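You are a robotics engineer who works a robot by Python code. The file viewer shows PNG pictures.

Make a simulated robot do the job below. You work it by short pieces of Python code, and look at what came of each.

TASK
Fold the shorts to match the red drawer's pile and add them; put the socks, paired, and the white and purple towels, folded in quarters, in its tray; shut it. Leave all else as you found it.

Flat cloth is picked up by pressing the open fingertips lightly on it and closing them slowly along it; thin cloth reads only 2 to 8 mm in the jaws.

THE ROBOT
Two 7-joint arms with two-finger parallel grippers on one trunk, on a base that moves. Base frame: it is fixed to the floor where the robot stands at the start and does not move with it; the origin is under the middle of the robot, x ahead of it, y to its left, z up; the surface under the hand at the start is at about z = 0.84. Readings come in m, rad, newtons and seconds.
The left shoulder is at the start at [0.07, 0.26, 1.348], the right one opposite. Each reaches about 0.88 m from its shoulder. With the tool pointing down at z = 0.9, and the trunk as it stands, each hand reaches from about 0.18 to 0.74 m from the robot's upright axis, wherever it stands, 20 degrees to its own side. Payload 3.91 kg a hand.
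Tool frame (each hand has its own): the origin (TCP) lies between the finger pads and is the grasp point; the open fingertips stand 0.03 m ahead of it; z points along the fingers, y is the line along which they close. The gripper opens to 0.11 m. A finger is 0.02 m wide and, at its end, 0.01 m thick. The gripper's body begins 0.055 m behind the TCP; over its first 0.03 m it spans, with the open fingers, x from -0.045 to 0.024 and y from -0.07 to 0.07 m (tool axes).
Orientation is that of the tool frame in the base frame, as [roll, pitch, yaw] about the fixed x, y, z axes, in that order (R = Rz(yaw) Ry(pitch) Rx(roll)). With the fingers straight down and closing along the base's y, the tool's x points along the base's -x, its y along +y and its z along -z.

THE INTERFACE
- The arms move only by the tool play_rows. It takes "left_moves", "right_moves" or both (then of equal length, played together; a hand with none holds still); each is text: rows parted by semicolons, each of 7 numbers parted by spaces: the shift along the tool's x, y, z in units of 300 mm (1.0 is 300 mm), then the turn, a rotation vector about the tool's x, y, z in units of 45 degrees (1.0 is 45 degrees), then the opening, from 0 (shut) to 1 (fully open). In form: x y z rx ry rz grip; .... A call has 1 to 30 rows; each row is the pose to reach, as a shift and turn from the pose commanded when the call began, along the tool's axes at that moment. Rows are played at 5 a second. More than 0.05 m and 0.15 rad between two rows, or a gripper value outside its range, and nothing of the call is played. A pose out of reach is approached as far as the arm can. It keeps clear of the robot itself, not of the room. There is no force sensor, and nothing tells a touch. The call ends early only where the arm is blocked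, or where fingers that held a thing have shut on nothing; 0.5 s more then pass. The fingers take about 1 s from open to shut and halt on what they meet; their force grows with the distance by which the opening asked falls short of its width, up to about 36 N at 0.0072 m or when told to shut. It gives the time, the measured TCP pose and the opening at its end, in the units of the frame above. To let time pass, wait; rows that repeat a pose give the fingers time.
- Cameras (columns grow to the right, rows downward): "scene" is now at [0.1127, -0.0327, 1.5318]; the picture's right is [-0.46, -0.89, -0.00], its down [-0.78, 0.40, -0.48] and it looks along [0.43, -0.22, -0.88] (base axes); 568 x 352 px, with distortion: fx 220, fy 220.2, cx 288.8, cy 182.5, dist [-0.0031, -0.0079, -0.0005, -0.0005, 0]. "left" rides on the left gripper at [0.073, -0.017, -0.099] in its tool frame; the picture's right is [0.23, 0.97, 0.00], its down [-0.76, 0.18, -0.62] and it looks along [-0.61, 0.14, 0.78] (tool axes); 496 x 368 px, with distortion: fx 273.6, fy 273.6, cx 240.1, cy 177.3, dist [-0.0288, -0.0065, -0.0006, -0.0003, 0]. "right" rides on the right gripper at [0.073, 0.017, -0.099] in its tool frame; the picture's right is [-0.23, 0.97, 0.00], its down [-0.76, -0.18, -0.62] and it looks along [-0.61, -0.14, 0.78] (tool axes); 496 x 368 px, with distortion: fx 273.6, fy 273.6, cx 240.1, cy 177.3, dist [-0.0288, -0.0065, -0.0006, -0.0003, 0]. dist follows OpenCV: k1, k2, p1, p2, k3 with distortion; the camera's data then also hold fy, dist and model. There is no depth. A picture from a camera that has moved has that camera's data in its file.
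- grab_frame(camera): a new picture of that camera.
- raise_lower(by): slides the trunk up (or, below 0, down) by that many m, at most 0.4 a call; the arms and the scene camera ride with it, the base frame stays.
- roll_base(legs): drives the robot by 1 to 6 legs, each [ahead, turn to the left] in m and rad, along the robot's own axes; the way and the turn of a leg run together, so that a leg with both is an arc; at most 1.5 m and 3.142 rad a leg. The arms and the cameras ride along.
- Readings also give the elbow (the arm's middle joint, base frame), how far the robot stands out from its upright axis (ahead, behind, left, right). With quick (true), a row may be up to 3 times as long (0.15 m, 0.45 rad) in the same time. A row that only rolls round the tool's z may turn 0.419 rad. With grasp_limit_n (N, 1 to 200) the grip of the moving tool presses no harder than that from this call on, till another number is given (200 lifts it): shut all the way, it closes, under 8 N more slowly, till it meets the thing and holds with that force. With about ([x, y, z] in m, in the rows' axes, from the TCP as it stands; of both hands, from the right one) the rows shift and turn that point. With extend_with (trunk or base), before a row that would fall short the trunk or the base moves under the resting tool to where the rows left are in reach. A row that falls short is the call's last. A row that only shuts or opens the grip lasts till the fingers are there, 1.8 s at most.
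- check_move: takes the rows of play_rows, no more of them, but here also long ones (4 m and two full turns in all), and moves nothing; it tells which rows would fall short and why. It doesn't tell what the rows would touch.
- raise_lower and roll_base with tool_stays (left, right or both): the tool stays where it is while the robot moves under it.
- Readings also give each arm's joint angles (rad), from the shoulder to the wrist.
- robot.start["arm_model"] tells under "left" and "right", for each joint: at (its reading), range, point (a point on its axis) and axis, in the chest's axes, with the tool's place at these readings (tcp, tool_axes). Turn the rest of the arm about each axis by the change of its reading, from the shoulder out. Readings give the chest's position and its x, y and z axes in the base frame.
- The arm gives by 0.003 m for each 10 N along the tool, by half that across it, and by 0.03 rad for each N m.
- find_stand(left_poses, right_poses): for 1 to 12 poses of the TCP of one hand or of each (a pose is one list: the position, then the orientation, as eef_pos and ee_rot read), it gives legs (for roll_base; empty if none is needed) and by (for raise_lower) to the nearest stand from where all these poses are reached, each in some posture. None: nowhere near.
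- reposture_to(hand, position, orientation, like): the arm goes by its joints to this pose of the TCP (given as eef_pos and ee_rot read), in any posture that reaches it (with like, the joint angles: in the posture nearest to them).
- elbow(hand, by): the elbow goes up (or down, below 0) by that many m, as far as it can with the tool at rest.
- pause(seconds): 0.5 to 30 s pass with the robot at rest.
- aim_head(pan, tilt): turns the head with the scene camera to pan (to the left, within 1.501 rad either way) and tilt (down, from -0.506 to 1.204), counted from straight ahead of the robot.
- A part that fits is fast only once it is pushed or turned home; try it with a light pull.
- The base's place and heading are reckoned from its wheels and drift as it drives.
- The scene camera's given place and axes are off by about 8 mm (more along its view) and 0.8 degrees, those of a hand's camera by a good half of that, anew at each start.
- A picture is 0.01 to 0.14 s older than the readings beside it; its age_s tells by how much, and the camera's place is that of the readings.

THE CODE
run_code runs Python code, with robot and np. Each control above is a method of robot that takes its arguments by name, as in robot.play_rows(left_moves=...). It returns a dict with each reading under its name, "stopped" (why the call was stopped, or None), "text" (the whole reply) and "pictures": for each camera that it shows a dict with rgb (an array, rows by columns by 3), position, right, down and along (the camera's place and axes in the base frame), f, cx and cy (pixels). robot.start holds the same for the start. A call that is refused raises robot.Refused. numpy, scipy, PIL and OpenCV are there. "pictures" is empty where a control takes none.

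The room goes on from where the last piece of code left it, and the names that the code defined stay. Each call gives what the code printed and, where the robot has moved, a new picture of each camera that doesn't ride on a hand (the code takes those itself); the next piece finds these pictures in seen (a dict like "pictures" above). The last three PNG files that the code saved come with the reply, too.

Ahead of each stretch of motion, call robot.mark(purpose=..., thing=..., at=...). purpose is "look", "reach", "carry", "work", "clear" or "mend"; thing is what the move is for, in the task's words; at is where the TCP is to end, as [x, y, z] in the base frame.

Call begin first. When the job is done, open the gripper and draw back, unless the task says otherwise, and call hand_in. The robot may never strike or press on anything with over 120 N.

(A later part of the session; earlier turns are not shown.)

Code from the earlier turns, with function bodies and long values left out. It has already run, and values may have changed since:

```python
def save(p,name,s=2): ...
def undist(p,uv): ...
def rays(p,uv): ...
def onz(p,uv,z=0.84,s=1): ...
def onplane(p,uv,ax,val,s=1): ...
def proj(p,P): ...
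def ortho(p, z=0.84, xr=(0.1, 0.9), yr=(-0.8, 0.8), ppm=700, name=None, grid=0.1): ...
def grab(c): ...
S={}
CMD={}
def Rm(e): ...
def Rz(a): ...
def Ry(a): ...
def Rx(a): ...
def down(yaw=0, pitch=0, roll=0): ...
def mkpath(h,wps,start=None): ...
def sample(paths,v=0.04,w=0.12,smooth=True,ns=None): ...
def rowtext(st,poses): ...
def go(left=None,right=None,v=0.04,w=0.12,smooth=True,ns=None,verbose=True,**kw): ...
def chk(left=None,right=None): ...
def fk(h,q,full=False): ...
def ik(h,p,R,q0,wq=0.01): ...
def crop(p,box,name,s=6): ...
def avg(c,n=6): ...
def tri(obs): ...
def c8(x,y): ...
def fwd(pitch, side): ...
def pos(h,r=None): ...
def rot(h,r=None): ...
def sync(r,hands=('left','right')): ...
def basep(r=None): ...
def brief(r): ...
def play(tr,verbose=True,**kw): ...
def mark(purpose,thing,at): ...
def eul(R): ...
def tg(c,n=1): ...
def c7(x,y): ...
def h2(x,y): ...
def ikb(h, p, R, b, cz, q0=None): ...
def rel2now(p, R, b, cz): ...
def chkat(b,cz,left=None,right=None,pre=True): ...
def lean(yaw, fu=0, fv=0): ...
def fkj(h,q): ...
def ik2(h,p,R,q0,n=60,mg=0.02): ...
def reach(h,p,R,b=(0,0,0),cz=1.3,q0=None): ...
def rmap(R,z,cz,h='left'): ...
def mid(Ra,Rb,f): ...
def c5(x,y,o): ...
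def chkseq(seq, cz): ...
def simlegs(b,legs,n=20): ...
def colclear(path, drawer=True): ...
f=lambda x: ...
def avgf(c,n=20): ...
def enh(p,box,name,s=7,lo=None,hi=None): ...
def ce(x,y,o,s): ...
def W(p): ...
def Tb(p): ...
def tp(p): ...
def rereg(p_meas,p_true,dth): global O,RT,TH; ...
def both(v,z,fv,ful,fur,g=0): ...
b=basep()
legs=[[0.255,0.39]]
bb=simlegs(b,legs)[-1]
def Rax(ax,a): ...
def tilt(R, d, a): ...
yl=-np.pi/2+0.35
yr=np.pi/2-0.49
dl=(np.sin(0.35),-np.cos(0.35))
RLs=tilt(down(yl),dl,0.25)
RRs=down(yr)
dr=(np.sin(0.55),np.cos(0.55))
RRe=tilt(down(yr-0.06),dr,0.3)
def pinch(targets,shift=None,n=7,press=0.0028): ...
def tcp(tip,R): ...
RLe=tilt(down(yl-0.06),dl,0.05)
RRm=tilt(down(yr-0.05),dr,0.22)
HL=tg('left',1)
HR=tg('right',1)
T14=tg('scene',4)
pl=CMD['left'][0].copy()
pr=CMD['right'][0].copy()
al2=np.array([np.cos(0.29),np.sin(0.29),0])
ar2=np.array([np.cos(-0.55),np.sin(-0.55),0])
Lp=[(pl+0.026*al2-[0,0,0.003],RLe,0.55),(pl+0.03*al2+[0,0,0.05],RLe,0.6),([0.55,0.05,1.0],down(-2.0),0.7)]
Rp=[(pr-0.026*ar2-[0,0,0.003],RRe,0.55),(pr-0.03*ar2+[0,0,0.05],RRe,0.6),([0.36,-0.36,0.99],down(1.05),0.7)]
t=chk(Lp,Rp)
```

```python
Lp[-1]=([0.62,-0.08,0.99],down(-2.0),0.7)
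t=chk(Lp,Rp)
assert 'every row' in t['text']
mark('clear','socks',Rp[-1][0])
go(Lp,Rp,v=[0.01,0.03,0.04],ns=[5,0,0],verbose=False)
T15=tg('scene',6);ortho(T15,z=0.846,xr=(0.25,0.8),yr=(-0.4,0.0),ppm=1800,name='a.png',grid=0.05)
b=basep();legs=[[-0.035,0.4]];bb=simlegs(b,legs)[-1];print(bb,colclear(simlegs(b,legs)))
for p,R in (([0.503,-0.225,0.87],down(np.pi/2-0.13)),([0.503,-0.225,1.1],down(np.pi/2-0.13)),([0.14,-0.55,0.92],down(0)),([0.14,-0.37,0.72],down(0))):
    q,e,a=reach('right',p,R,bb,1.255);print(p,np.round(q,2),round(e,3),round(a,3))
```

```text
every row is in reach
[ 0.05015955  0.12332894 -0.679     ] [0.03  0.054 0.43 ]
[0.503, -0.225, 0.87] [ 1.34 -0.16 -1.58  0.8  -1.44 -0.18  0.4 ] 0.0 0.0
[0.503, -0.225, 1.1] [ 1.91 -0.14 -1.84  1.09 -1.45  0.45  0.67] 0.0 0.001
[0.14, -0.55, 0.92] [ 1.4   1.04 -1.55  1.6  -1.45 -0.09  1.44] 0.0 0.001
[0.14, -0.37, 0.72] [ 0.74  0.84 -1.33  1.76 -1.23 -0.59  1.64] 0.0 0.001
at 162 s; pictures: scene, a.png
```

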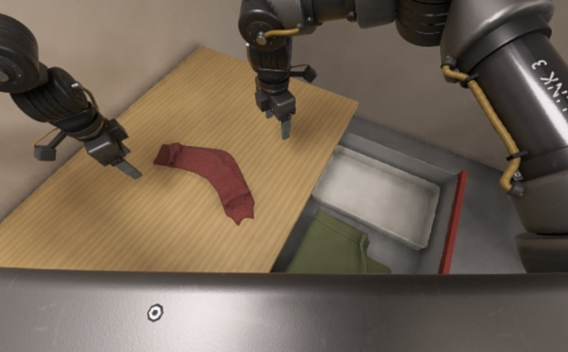

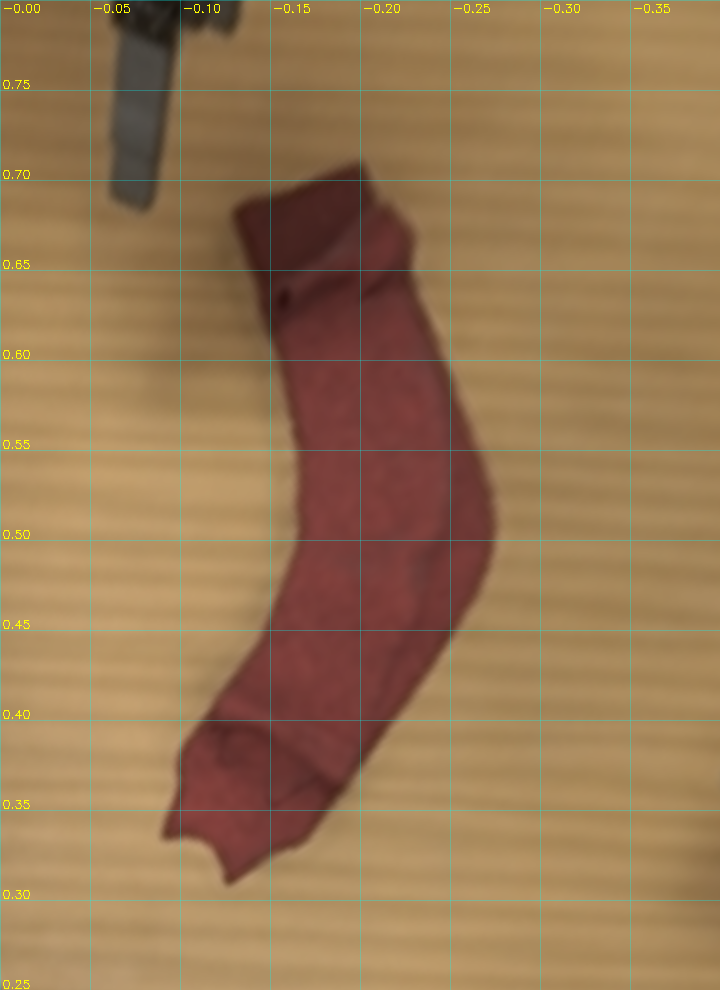

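```python
mark('reach','socks',[0.505,-0.213,0.92])
r=robot.roll_base(legs=legs);sync(r);brief(r)
Rh=down(np.pi/2-0.13)
Rp=[([0.505,-0.213,0.925],Rh,0.73)]
t=chk(None,Rp+[([0.505,-0.213,0.868],Rh,0.73),([0.50,-0.213,1.1],Rh,0.73)])
assert 'every row' in t['text']
go(None,Rp)
HR=tg('right',1);save(HR,'b.png');ortho(HR,z=0.846,xr=(0.3,0.75),yr=(-0.35,-0.05),ppm=2000,name='a.png',grid=0.02)
```

```text
left [0.625  0.1793 0.9896] z [ 0.  0. -1.] x [0.01 1.   0.  ] w 0.0759 q [ 1.95  1.05 -2.1   2.16 -1.31  0.04  1.72] el [0.62 0.41 1.32]
right [ 0.4987 -0.1827  0.9889] z [-0. -0. -1.] x [-0.11 -0.99  0.  ] w 0.0771 q [ 1.79 -0.16 -1.99  1.28 -1.2   0.34  0.91] el [ 0.29 -0.28  1.32]
t 163.7 base [ 0.057  0.122 -0.671] chest z 1.2533 stopped None
every row is in reach
left [0.6251 0.1803 0.9895] z [ 0.  0. -1.] x [0.01 1.   0.  ] w 0.0759 q [ 1.95  1.05 -2.1   2.16 -1.31  0.04  1.72] el [0.62 0.41 1.32]
right [ 0.5052 -0.2122  0.9253] z [-0. -0. -1.] x [-0.13 -0.99  0.  ] w 0.0801 q [ 1.67 -0.16 -2.07  1.16 -1.13  0.29  0.82] el [ 0.29 -0.28  1.28]
t 164.8 base [ 0.057  0.122 -0.671] chest z 1.2534 stopped None
at 165 s; pictures: scene, b.png, a.png
```

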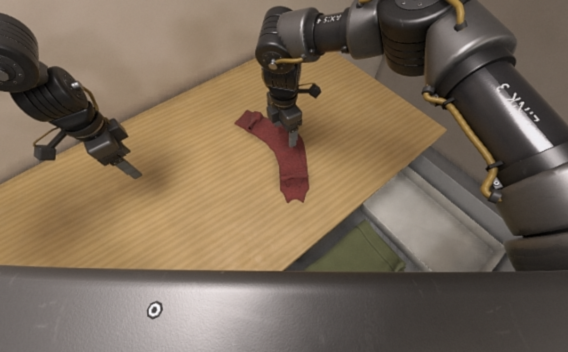

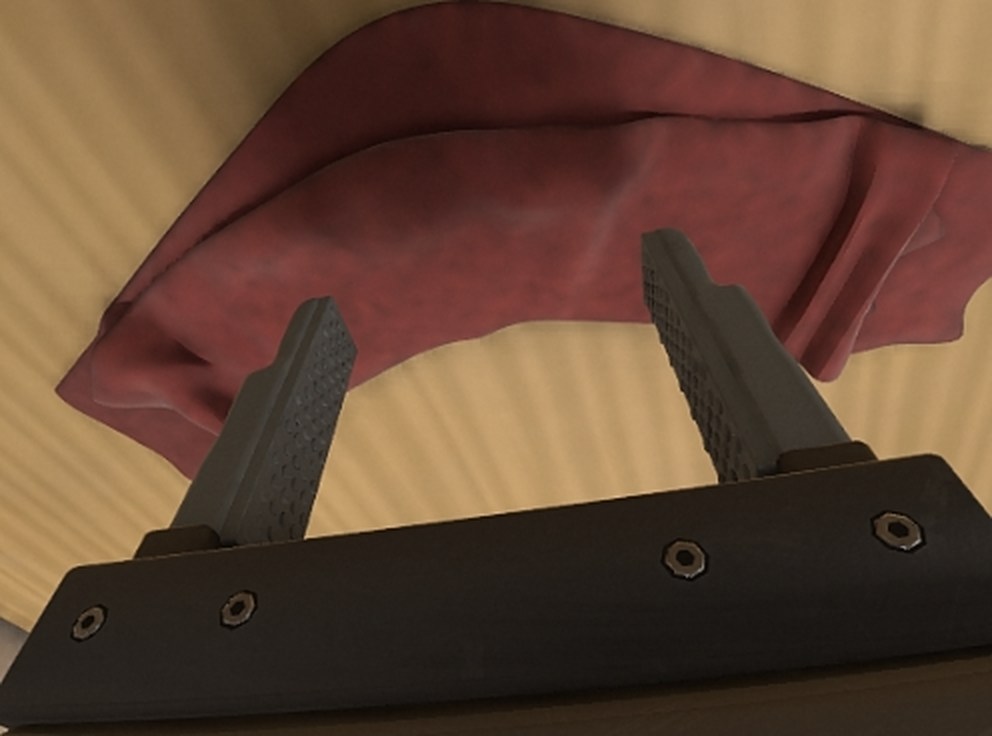

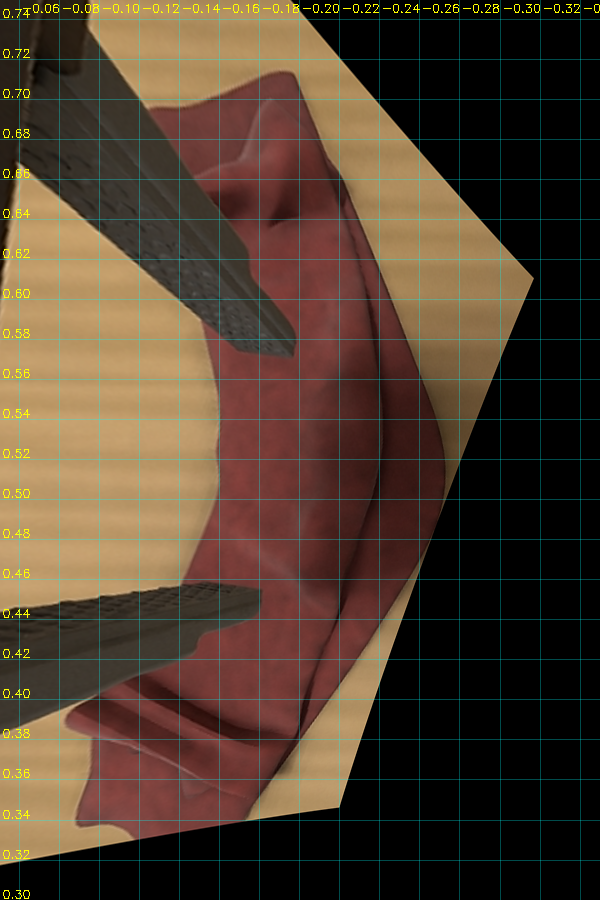

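```python
g=np.array([0.508,-0.202,0.8705])
mark('reach','socks',g)
go(None,[(g+[0,0,0.013],Rh,0.73),(g,Rh,0.73)],v=[0.025,0.006])
mark('work','socks',g)
pinch(['right'],n=8)
assert S['r']['right_grip_width']>0.0055
mark('carry','socks',[0.47,-0.24,1.11])
go(None,[(g+[0,0,0.04],Rh,0),([0.50,-0.205,1.05],Rh,0),([0.47,-0.24,1.11],Rh,0)],v=[0.012,0.03,0.03])
HR=tg('right',1);save(HR,'b.png');T16=tg('scene',3);crop(T16,(200,20,520,280),'a.png',3)
```

```text
left [0.6244 0.1809 0.9898] z [ 0.  0. -1.] x [0.01 1.   0.  ] w 0.0759 q [ 1.95  1.05 -2.1   2.16 -1.31  0.04  1.72] el [0.62 0.41 1.32]
right [ 0.508  -0.2008  0.8741] z [-0. -0. -1.] x [-0.13 -0.99  0.  ] w 0.0801 q [ 1.57 -0.21 -2.12  1.06 -1.08  0.25  0.79] el [ 0.3  -0.27  1.24]
t 165.9 base [ 0.057  0.122 -0.671] chest z 1.2535 stopped None
left [0.6243 0.1808 0.99  ] z [ 0.  0. -1.] x [0.01 1.   0.  ] w 0.0759 q [ 1.95  1.05 -2.1   2.16 -1.31  0.04  1.72] el [0.62 0.41 1.32]
right [ 0.5079 -0.2007  0.8742] z [ 0.01 -0.   -1.  ] x [-0.13 -0.99  0.  ] w 0.0076 q [ 1.57 -0.21 -2.11  1.06 -1.08  0.24  0.79] el [ 0.3  -0.27  1.24]
t 170.1 base [ 0.057  0.122 -0.671] chest z 1.2534 stopped None
left [0.6254 0.1808 0.9894] z [ 0.  0. -1.] x [0.01 1.   0.  ] w 0.0759 q [ 1.95  1.05 -2.1   2.16 -1.31  0.04  1.72] el [0.62 0.41 1.32]
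right [ 0.4702 -0.238   1.1103] z [ 0. -0. -1.] x [-0.13 -0.99  0.  ] w 0.0076 q [ 2.06 -0.01 -2.    1.42 -1.22  0.55  0.88] el [ 0.24 -0.31  1.42]
t 173.1 base [ 0.057  0.122 -0.671] chest z 1.2526 stopped None
at 175 s; pictures: scene, b.png, a.png
```

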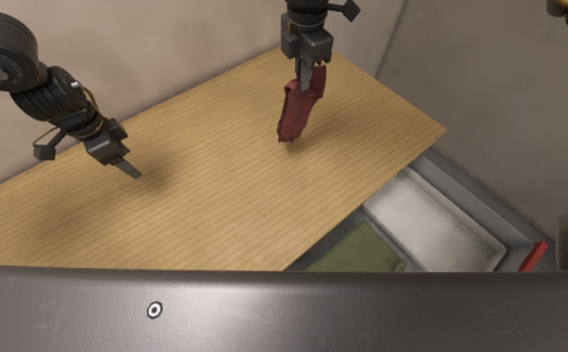

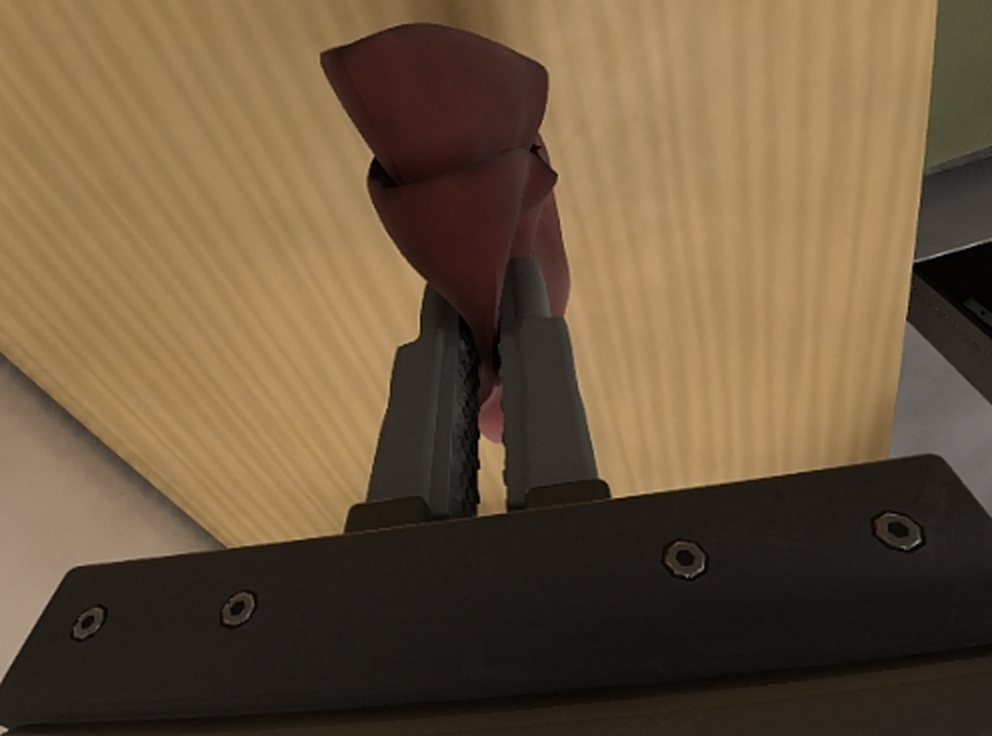

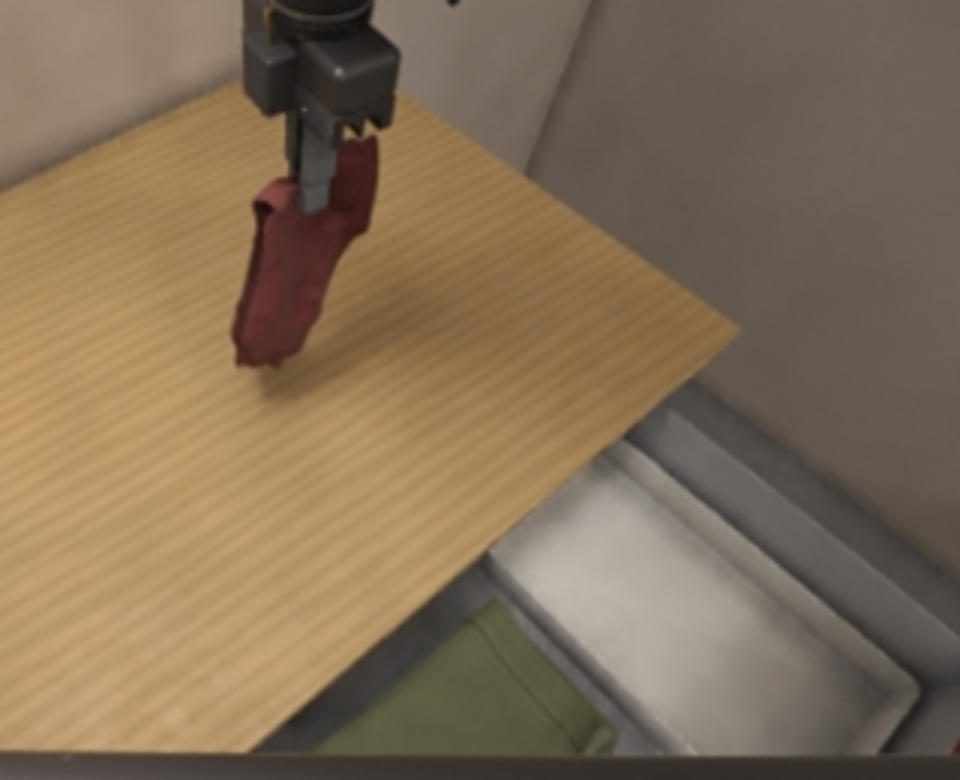

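```python
print('table corner',onz(T16,[ce(741,328,(200,20),3)],0.84),'tray rim',onz(T16,[ce(490,552,(200,20),3),ce(920,690,(200,20),3),ce(622,440,(200,20),3)],0.717))
Rt0=lean(0.1,0.1,-0.1)
Rp=[([0.25,-0.42,1.11],down(0.7),0),([0.125,-0.53,1.03],down(0.15),0),([0.125,-0.545,0.92],Rt0,0)]
t=chk(None,Rp)
assert 'every row' in t['text']
mark('carry','socks',Rp[-1][0])
go(None,Rp,v=[0.035,0.03,0.025])
HR=tg('right',1);save(HR,'b.png');T16=tg('scene',3);crop(T16,(320,80,560,280),'a.png',4)
```

```text
table corner [[ 0.20888413 -0.69597755  0.84      ]] tray rim [[ 0.20895592 -0.32658164  0.717     ]
 [-0.18732605 -0.57272336  0.717     ]
 [ 0.20981128 -0.57070498  0.717     ]]
every row is in reach
left [0.6249 0.1801 0.9898] z [ 0.  0. -1.] x [0.01 1.   0.  ] w 0.0759 q [ 1.95  1.05 -2.1   2.16 -1.31  0.05  1.72] el [0.62 0.41 1.32]
right [ 0.1251 -0.5441  0.9203] z [ 0.09 -0.1  -0.99] x [-0.99 -0.11 -0.08] w 0.0076 q [ 1.76  1.14 -2.11  1.84 -1.1  -0.12  1.46] el [-0.12 -0.5   1.27]
t 179.9 base [ 0.057  0.122 -0.671] chest z 1.2524 stopped None
at 181 s; pictures: scene, b.png, a.png
```

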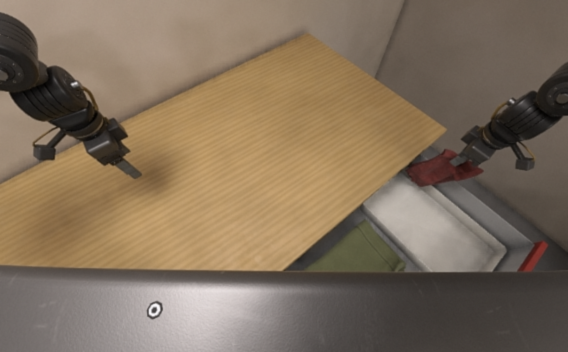

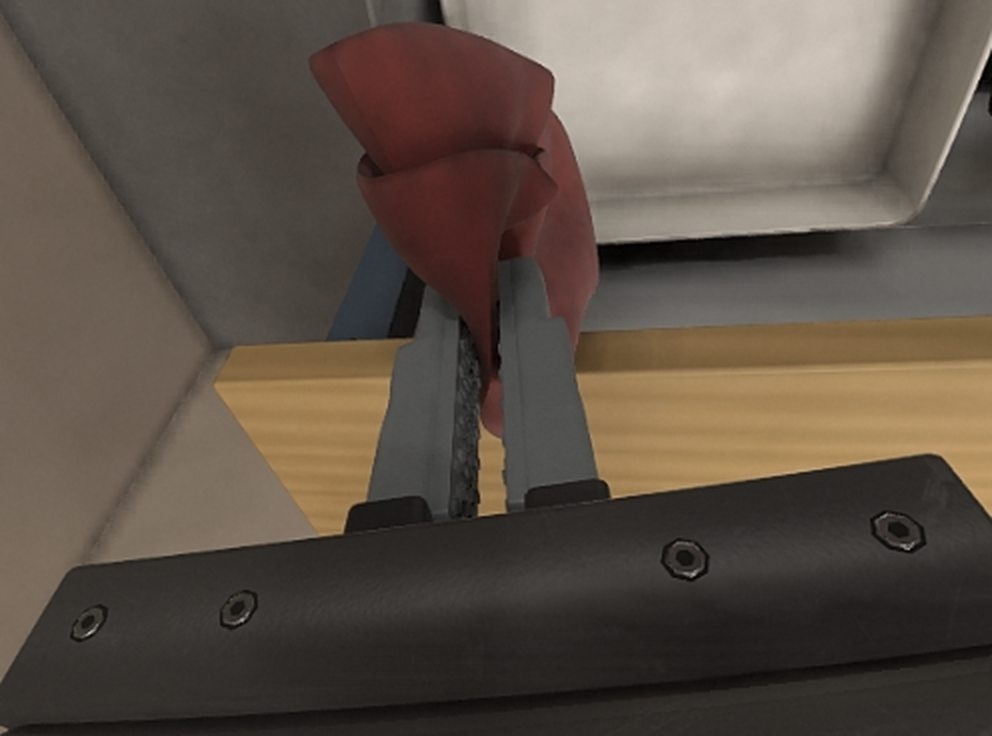

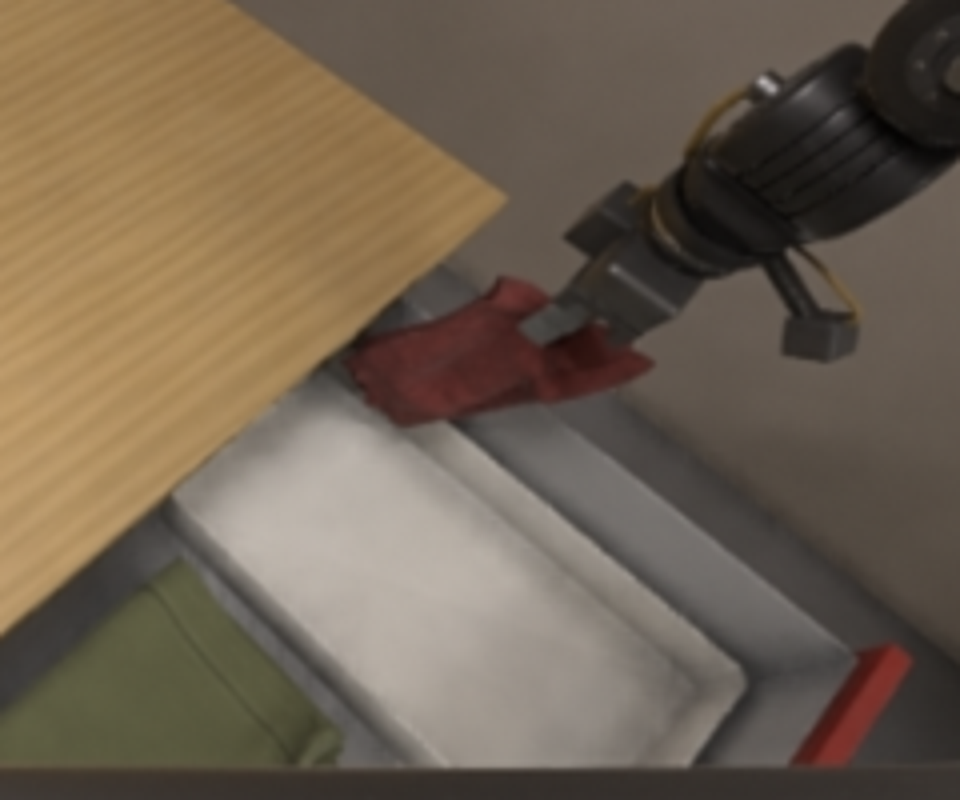

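```python
print('edge',onz(HR,[(600,372),(980,366),(213,385)],0.84,2).round(3).tolist(),'tray floor corner',onz(HR,[(885,175)],0.667,2),'rim',onz(HR,[(918,218),(620,242),(440,10)],0.717,2).round(3).tolist())
Rp=[([0.13,-0.535,0.885],lean(0.05,0.13,-0.15),0),([0.138,-0.495,0.835],lean(0,0.2,-0.25),0),([0.148,-0.44,0.778],lean(0,0.3,-0.35),0),([0.152,-0.378,0.728],lean(0,0.35,-0.4),0)]
t=chk(None,Rp)
assert 'every row' in t['text']
mark('carry','socks',Rp[-1][0])
go(None,Rp,v=0.016)
HR=tg('right',1);save(HR,'b.png');T16=tg('scene',3);crop(T16,(320,80,560,280),'a.png',4)
```

```text
edge [[0.218, -0.509, 0.84], [0.221, -0.354, 0.84], [0.221, -0.699, 0.84]] tray floor corner [[ 0.22579809 -0.3191812   0.667     ]] rim [[0.227, -0.321, 0.717], [0.233, -0.489, 0.717], [0.098, -0.577, 0.717]]
every row is in reach
left [0.6249 0.1803 0.9896] z [ 0.  0. -1.] x [0.01 1.   0.  ] w 0.0759 q [ 1.95  1.05 -2.1   2.16 -1.31  0.04  1.72] el [0.62 0.41 1.32]
right [ 0.1522 -0.3775  0.7282] z [ 0.35 -0.36 -0.87] x [-0.94 -0.13 -0.32] w 0.0075 q [ 1.01  0.92 -2.17  2.   -0.03 -1.06  1.18] el [-0.07 -0.47  1.1 ]
t 185.5 base [ 0.057  0.122 -0.671] chest z 1.2529 stopped None
at 186 s; pictures: scene, b.png, a.png
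```

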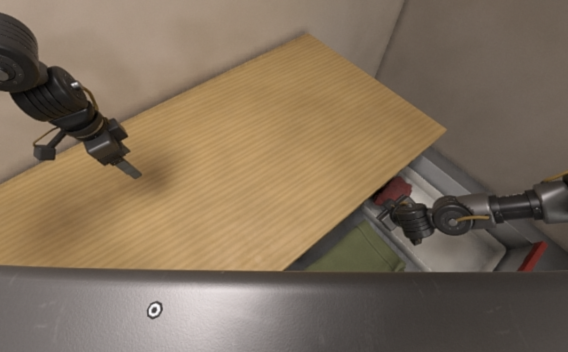

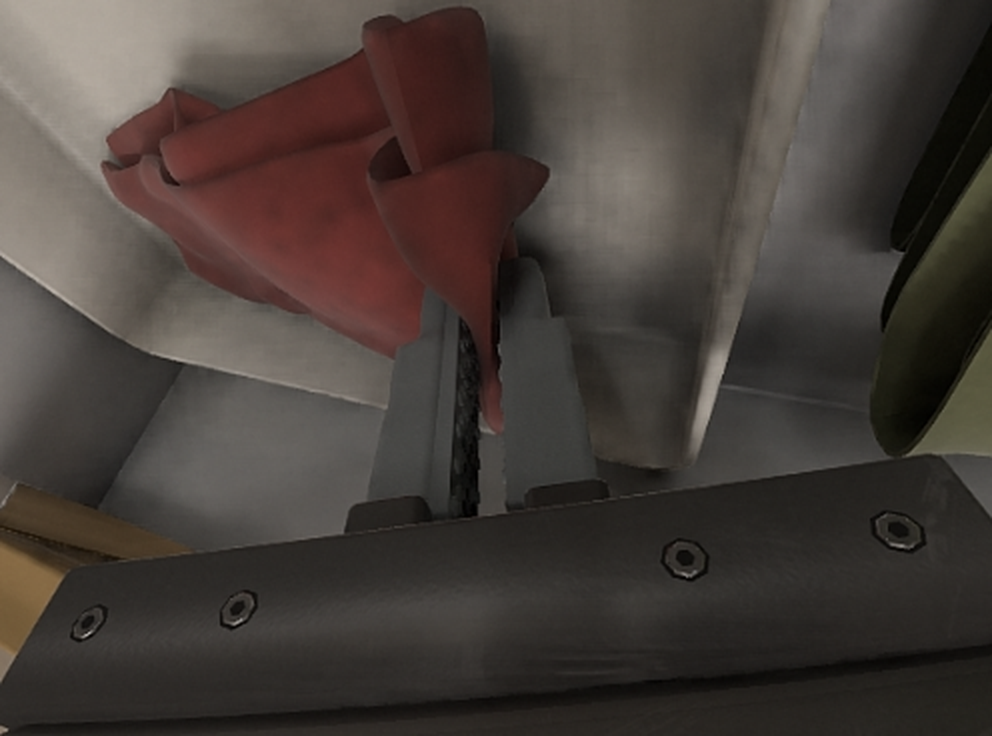

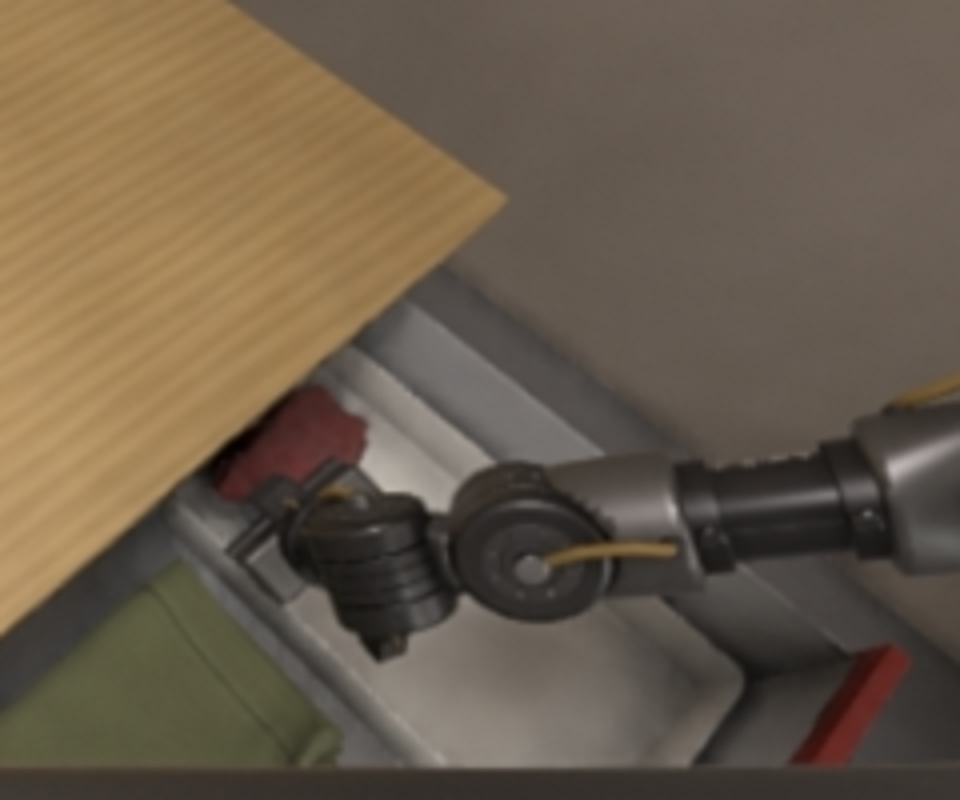

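```python
Rq=lean(0,0.35,-0.35)
Rp=[([0.163,-0.376,0.725],lean(0,0.35,-0.4),0),([0.163,-0.372,0.727],Rq,0.25),([0.16,-0.352,0.738],Rq,0.28),([0.125,-0.345,0.83],lean(0.1,0.25,-0.2),0.35),([0.13,-0.36,1.0],down(0.5),0.55)]
t=chk(None,Rp)
assert 'every row' in t['text']
mark('clear','socks',Rp[-1][0])
go(None,Rp,v=[0.01,0.01,0.012,0.03,0.04],ns=[0,3,0,0,0])
HR=tg('right',1);save(HR,'b.png');ortho(HR,z=0.68,xr=(-0.1,0.3),yr=(-0.65,-0.2),ppm=2000,name='a.png',grid=0.05)
```

```text
every row is in reach
left [0.6247 0.18   0.9898] z [ 0.  0. -1.] x [0.01 1.   0.  ] w 0.0759 q [ 1.95  1.05 -2.1   2.16 -1.31  0.04  1.72] el [0.62 0.41 1.32]
right [ 0.1295 -0.3593  1.0008] z [-0. -0. -1.] x [-0.88 -0.47  0.  ] w 0.0604 q [ 1.99  0.94 -2.1   2.46 -1.27  0.01  1.87] el [-0.05 -0.49  1.34]
t 189.4 base [ 0.057  0.122 -0.671] chest z 1.2527 stopped None
at 189 s; pictures: scene, b.png, a.png
```

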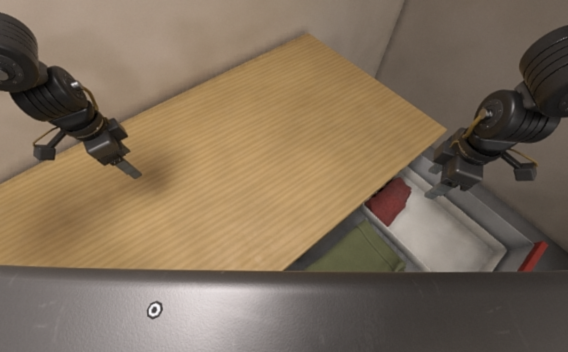

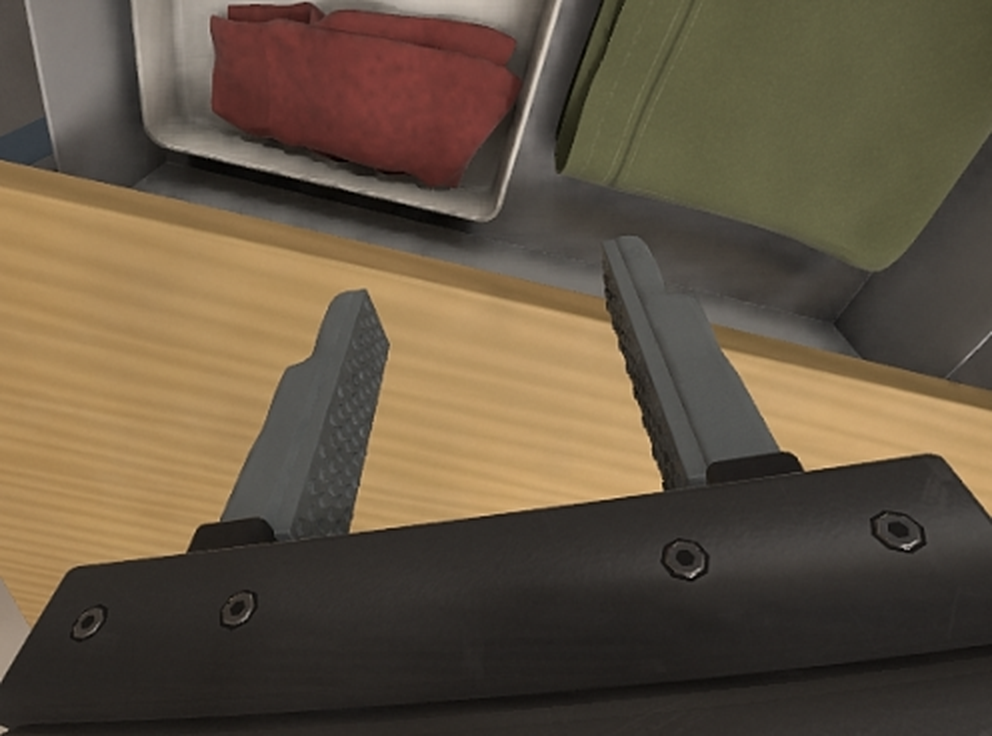

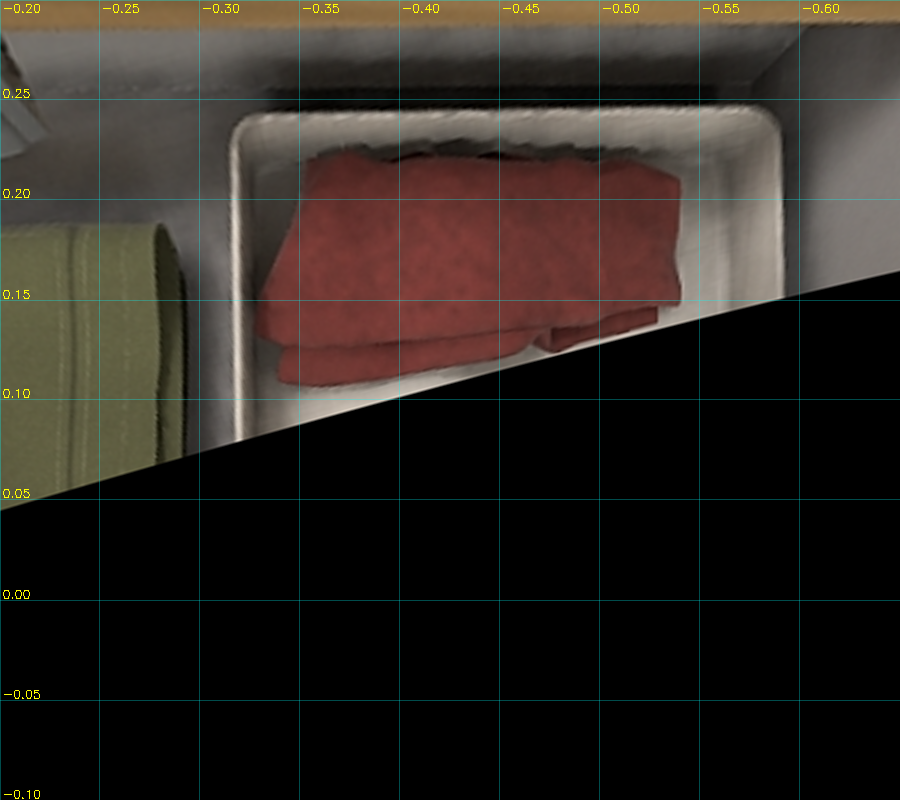

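```python
conv=rereg([0.212,-0.3],[0.198,-0.3],0.0)
b=basep();print(b)
goal=np.array([0.03,0.55,0.65])
def plan3(b,goal,f,x0,need=0.045):
    def cost(x):
        legs=f(x);P=simlegs(b,legs,8);c=colclear(P[3:])
        return np.r_[(P[-1]-goal)*30,np.maximum(0,need-c)*20,[0.1*l[0] for l in legs],[0.03*l[1] for l in legs]]
    from scipy.optimize import minimize
    s=minimize(lambda x:(cost(x)**2).sum(),x0,method='Nelder-Mead',options=dict(maxiter=3000,xatol=1e-3,fatol=1e-6))
    legs=[[float(a),float(c)] for a,c in f(s.x)];P=simlegs(b,legs)
    print(np.round(legs,3).tolist(),np.round(P[-1],3),colclear(P),colclear(P[8:]));return legs
legs=plan3(b,goal,lambda x:[[x[0],x[1]],[0,x[2]],[x[3],x[4]]],[-0.35,-0.2,1.5,0.25,0.0])
```

```text
[ 0.04258702  0.12242505 -0.671     ]
[[-0.353, -0.182], [0.0, 1.503], [0.304, 0.0]] [0.03 0.55 0.65] [0.029 0.131 0.186] [0.129 0.146 0.186]
at 189 s; pictures: none, as the robot has not moved
```

```python
mark('reach','white towel',[0.255,0.835,0.99])
r=robot.roll_base(legs=legs);print(r['stopped']);sync(r);brief(r)
T17=tg('scene',6);save(T17,'a.png');ortho(T17,z=0.843,xr=(0.1,1.0),yr=(0.3,1.2),ppm=1100,name='c.png',grid=0.05)
```

```text
None
left [0.1069 1.1179 0.9905] z [-0.  0. -1.] x [-0.97  0.26  0.  ] w 0.0759 q [ 1.95  1.05 -2.1   2.16 -1.31  0.04  1.72] el [-0.11  1.17  1.32]
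right [0.5098 0.5063 1.0018] z [ 0. -0. -1.] x [ 0.25 -0.97  0.  ] w 0.0604 q [ 1.99  0.94 -2.1   2.46 -1.27  0.01  1.86] el [0.6  0.3  1.34]
t 197.1 base [0.028 0.553 0.654] chest z 1.2528 stopped None
at 197 s; pictures: scene, a.png, c.png
```

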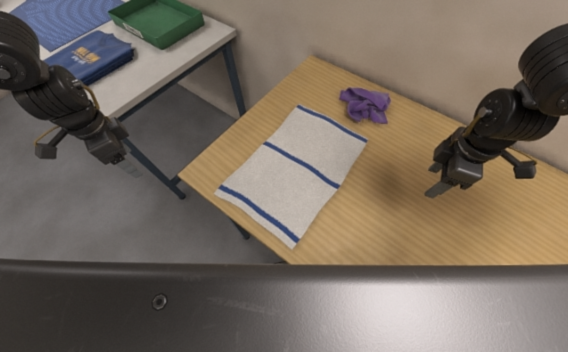

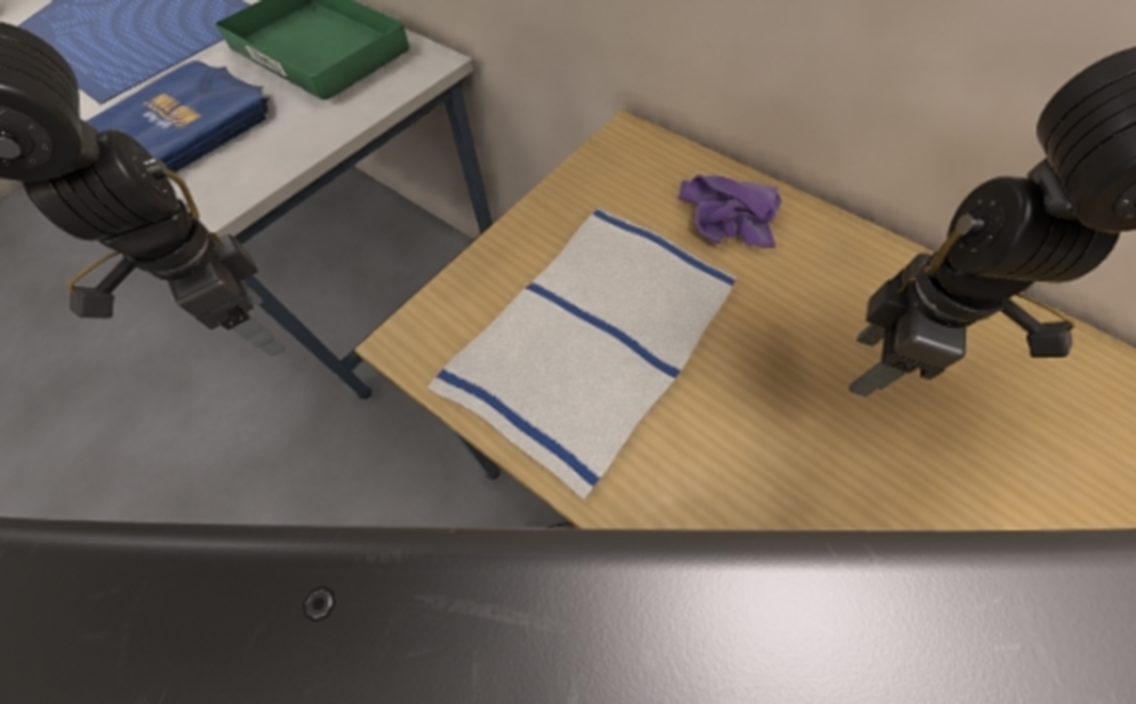

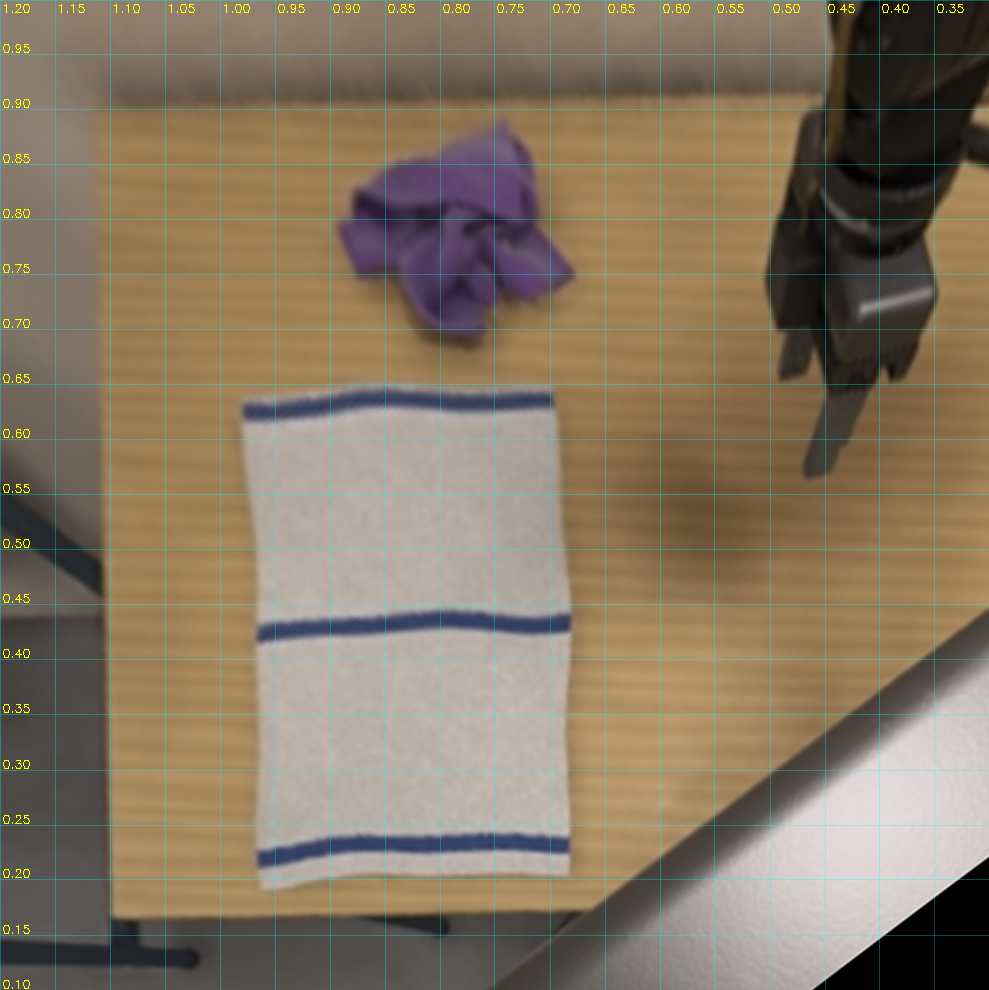

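```python
conv=rereg([0.169,0.85],[0.195,0.845],0.015)
T17=conv(T17);print(basep())
wc=onz(T17,[(428,387),(585,498),(736,281),(597,208)],0.843,2);print(wc.round(3))
mn=(wc[0]+wc[1])/2;mf=(wc[2]+wc[3])/2;d=(mf-mn)/np.linalg.norm(mf-mn);yw=np.arctan2(d[1],d[0]);print(mn,mf,yw)
gn=mn+0.035*d;gf=mf-0.028*d;gn[2]=gf[2]=0.869
RLw=down(yw);RRw=down(np.pi+yw)
Lp=[(gn+[0,0,0.055],RLw,0.68)];Rp=[(gf+[0,0,0.055],RRw,0.68)]
t=chk(Lp+[(gn,RLw,0.7),(gn+[0.03,0.05,0.16],RLw,0.7),(gn+[0.03,-0.06,0.015],lean(yw,0,0.2),0.7)],Rp+[(gf,RRw,0.7),(gf+[0.03,0.05,0.16],lean(np.pi+yw,0.15),0.7),(gf+[0.03,-0.06,0.015],lean(np.pi+yw,0,0.2),0.7)])
```

```text
[0.04934483 0.55026569 0.639     ]
[[0.219 0.956 0.843]
 [0.229 0.676 0.843]
 [0.666 0.683 0.843]
 [0.663 0.968 0.843]]
[0.22425995 0.81601976 0.843     ] [0.66414333 0.82540584 0.843     ] 0.021334414825443238
left hand would fall short: row 1, 2, 4 (row 1: joint 7 at its end (1 is at the shoulder); short by 0.029 m and 0.035 rad; another posture of the arm reaches the last pose; with extend_with the robot looks for a place from which the rows are in reach)
at 197 s; pictures: scene
```

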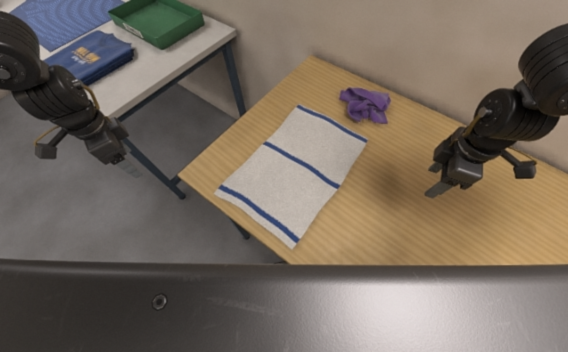

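```python
for y0 in (-0.12,-0.2,-0.3):
    RLw=down(y0)
    t=chk([(gn+[0,0,0.055],RLw,0.68),(gn,RLw,0.7),(gn+[0.03,0.05,0.16],RLw,0.7),(gn+[0.03,-0.06,0.015],lean(y0,0,0.2),0.7),(gn+[0.03,-0.06,0.015],lean(y0,0,0.0),0.7)])
    t=chk([(gn+[0,0,0.055],RLw,0.68),(gn,RLw,0.7),(gn+[0.02,-0.03,0.16],RLw,0.7),(gn+[0.02,0.08,0.015],lean(y0,0,-0.25),0.7)],[(gf+[0,0,0.055],RRw,0.68),(gf,RRw,0.7),(gf+[0.02,-0.03,0.16],RRw,0.7),(gf+[0.02,0.08,0.015],lean(np.pi+yw,0.2,0.0),0.7)])
```

```text
left hand would fall short: row 4 (row 4: joint 5, 7 at its end (1 is at the shoulder); short by 0.069 m and 0.087 rad; another posture of the arm reaches the last pose; with extend_with the robot looks for a place from which the rows are in reach)
left hand would fall short: row 3 (row 3: joint 5, 7 at its end (1 is at the shoulder); short by 0.052 m and 0.0 rad; another posture of the arm reaches the last pose; with extend_with the robot looks for a place from which the rows are in reach)
right hand would fall short: row 4 (row 4: joint 3 at its end (1 is at the shoulder); short by 0.009 m and 0.017 rad; another posture of the arm reaches the last pose; with extend_with the robot looks for a place from which the rows are in reach)
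every row is in reach
right hand would fall short: row 4 (row 4: joint 3 at its end (1 is at the shoulder); short by 0.009 m and 0.017 rad; another posture of the arm reaches the last pose; with extend_with the robot looks for a place from which the rows are in reach)
every row is in reach
right hand would fall short: row 4 (row 4: joint 3 at its end (1 is at the shoulder); short by 0.009 m and 0.017 rad; another posture of the arm reaches the last pose; with extend_with the robot looks for a place from which the rows are in reach)
at 197 s; pictures: scene
```

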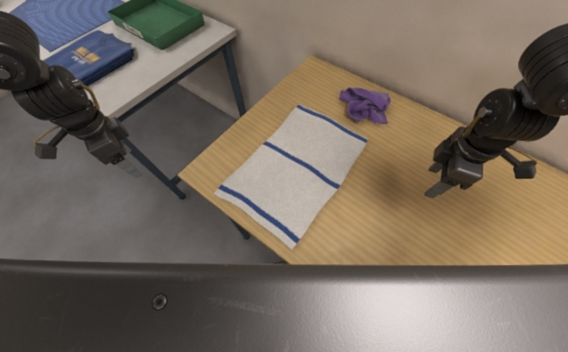

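```python
y0=-0.2;RLw=down(y0)
mark('reach','white towel',gn)
go([(gn+[0,0,0.055],RLw,0.68)],[(gf+[0,0,0.055],RRw,0.68)])
HL=tg('left',1);HR=tg('right',1)
ortho(HL,z=0.843,xr=(0.15,0.5),yr=(0.62,1.02),ppm=2000,name='a.png',grid=0.02)
ortho(HR,z=0.843,xr=(0.45,0.8),yr=(0.62,1.02),ppm=2000,name='b.png',grid=0.02)
print(gn,gf)
```

```text
left [0.2616 0.8184 0.9228] z [-0. -0. -1.] x [-0.98  0.2   0.  ] w 0.0759 q [ 1.65  0.11 -1.96  2.29 -1.22 -0.18  2.86] el [0.24 1.04 1.27]
right [0.6371 0.8257 0.9221] z [-0.  0. -1.] x [ 1.    0.02 -0.  ] w 0.0735 q [ 1.7   0.05 -2.26  1.05 -1.02  0.43  0.13] el [0.56 0.61 1.28]
t 200.9 base [0.049 0.55  0.639] chest z 1.2531 stopped None
[0.25925198 0.81676641 0.869     ] [0.6361497  0.82480852 0.869     ]
at 201 s; pictures: scene, a.png, b.png
```

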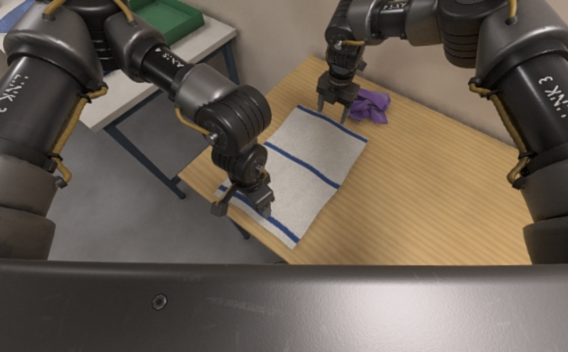

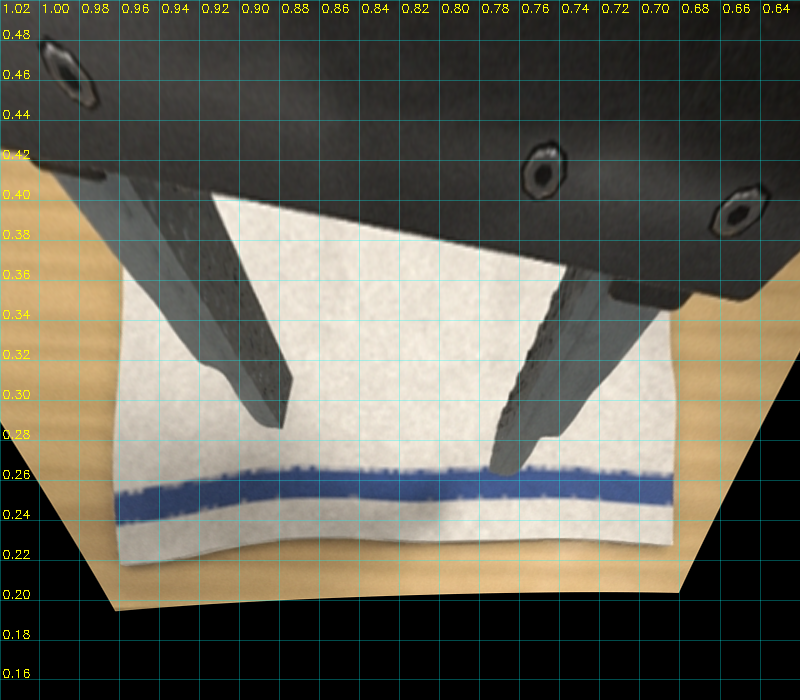

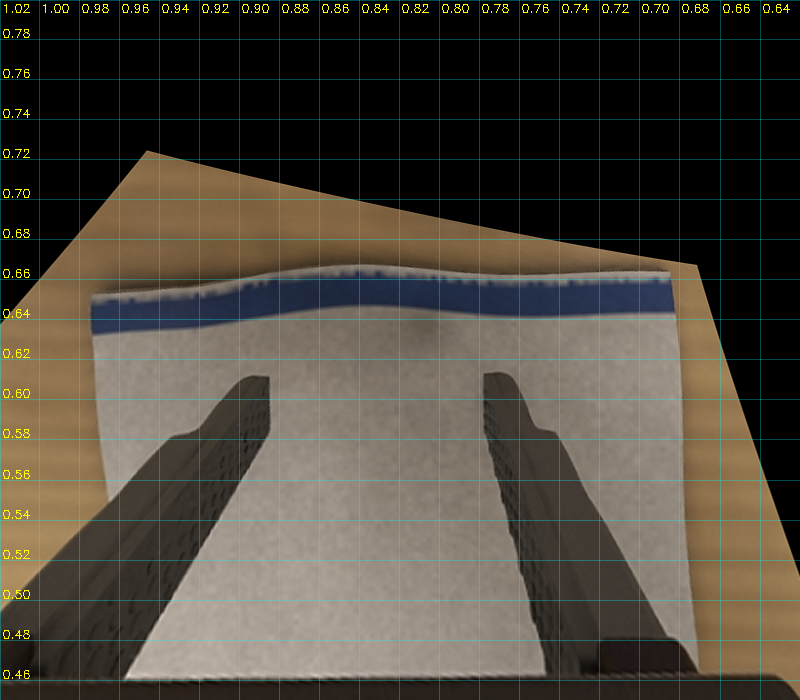

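```python
gn=np.array([0.26,0.822,0.869]);gf=np.array([0.634,0.828,0.869])
go([(gn+[0,0,0.013],RLw,0.68),(gn,RLw,0.68)],[(gf+[0,0,0.013],RRw,0.68),(gf,RRw,0.68)],v=[0.025,0.006])
mark('work','white towel',gn)
pinch(['left','right'],n=8)
assert min(S['r']['left_grip_width'],S['r']['right_grip_width'])>0.0015
go([(gn+[0,0,0.035],RLw,0),(gn+[0.01,0.04,0.14],RLw,0)],[(gf+[0,0,0.035],RRw,0),(gf+[0.012,0.04,0.14],lean(np.pi+yw,0.1),0)],v=[0.012,0.025])
HL=tg('left',1);HR=tg('right',1);save(HL,'a.png');save(HR,'b.png');T18=tg('scene',3);crop(T18,(180,50,420,270),'c.png',4)
```

```text
left [0.2621 0.8222 0.8731] z [ 0. -0. -1.] x [-0.98  0.2  -0.  ] w 0.0733 q [ 1.54  0.11 -2.05  2.19 -1.18 -0.29  2.75] el [0.24 1.04 1.23]
right [0.6347 0.8284 0.8733] z [ 0. -0. -1.] x [1.   0.02 0.  ] w 0.0736 q [ 1.57  0.02 -2.21  0.91 -1.04  0.37  0.04] el [0.55 0.62 1.23]
t 202.4 base [0.049 0.55  0.639] chest z 1.2534 stopped None
left [0.2622 0.8224 0.8732] z [ 0.01 -0.   -1.  ] x [-0.98  0.2  -0.01] w 0.007 q [ 1.54  0.11 -2.04  2.19 -1.18 -0.3   2.75] el [0.24 1.04 1.23]
right [0.6341 0.8282 0.8736] z [-0. -0. -1.] x [ 1.    0.02 -0.  ] w 0.0072 q [ 1.57  0.02 -2.21  0.91 -1.04  0.38  0.04] el [0.55 0.62 1.23]
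t 211.6 base [0.049 0.55  0.639] chest z 1.2531 stopped None
left [0.2723 0.8635 1.0096] z [ 0.01 -0.   -1.  ] x [-0.98  0.2  -0.01] w 0.0061 q [ 1.87  0.26 -1.86  2.33 -1.22  0.07  2.76] el [0.19 1.07 1.35]
right [0.6449 0.8689 1.0082] z [ 0.09  0.   -1.  ] x [1.   0.03 0.09] w 0.007 q [ 1.78 -0.07 -2.19  0.85 -1.21  0.48  0.01] el [0.52 0.65 1.32]
t 213.7 base [0.049 0.55  0.639] chest z 1.2527 stopped None
at 217 s; pictures: scene, a.png, b.png, c.png
```

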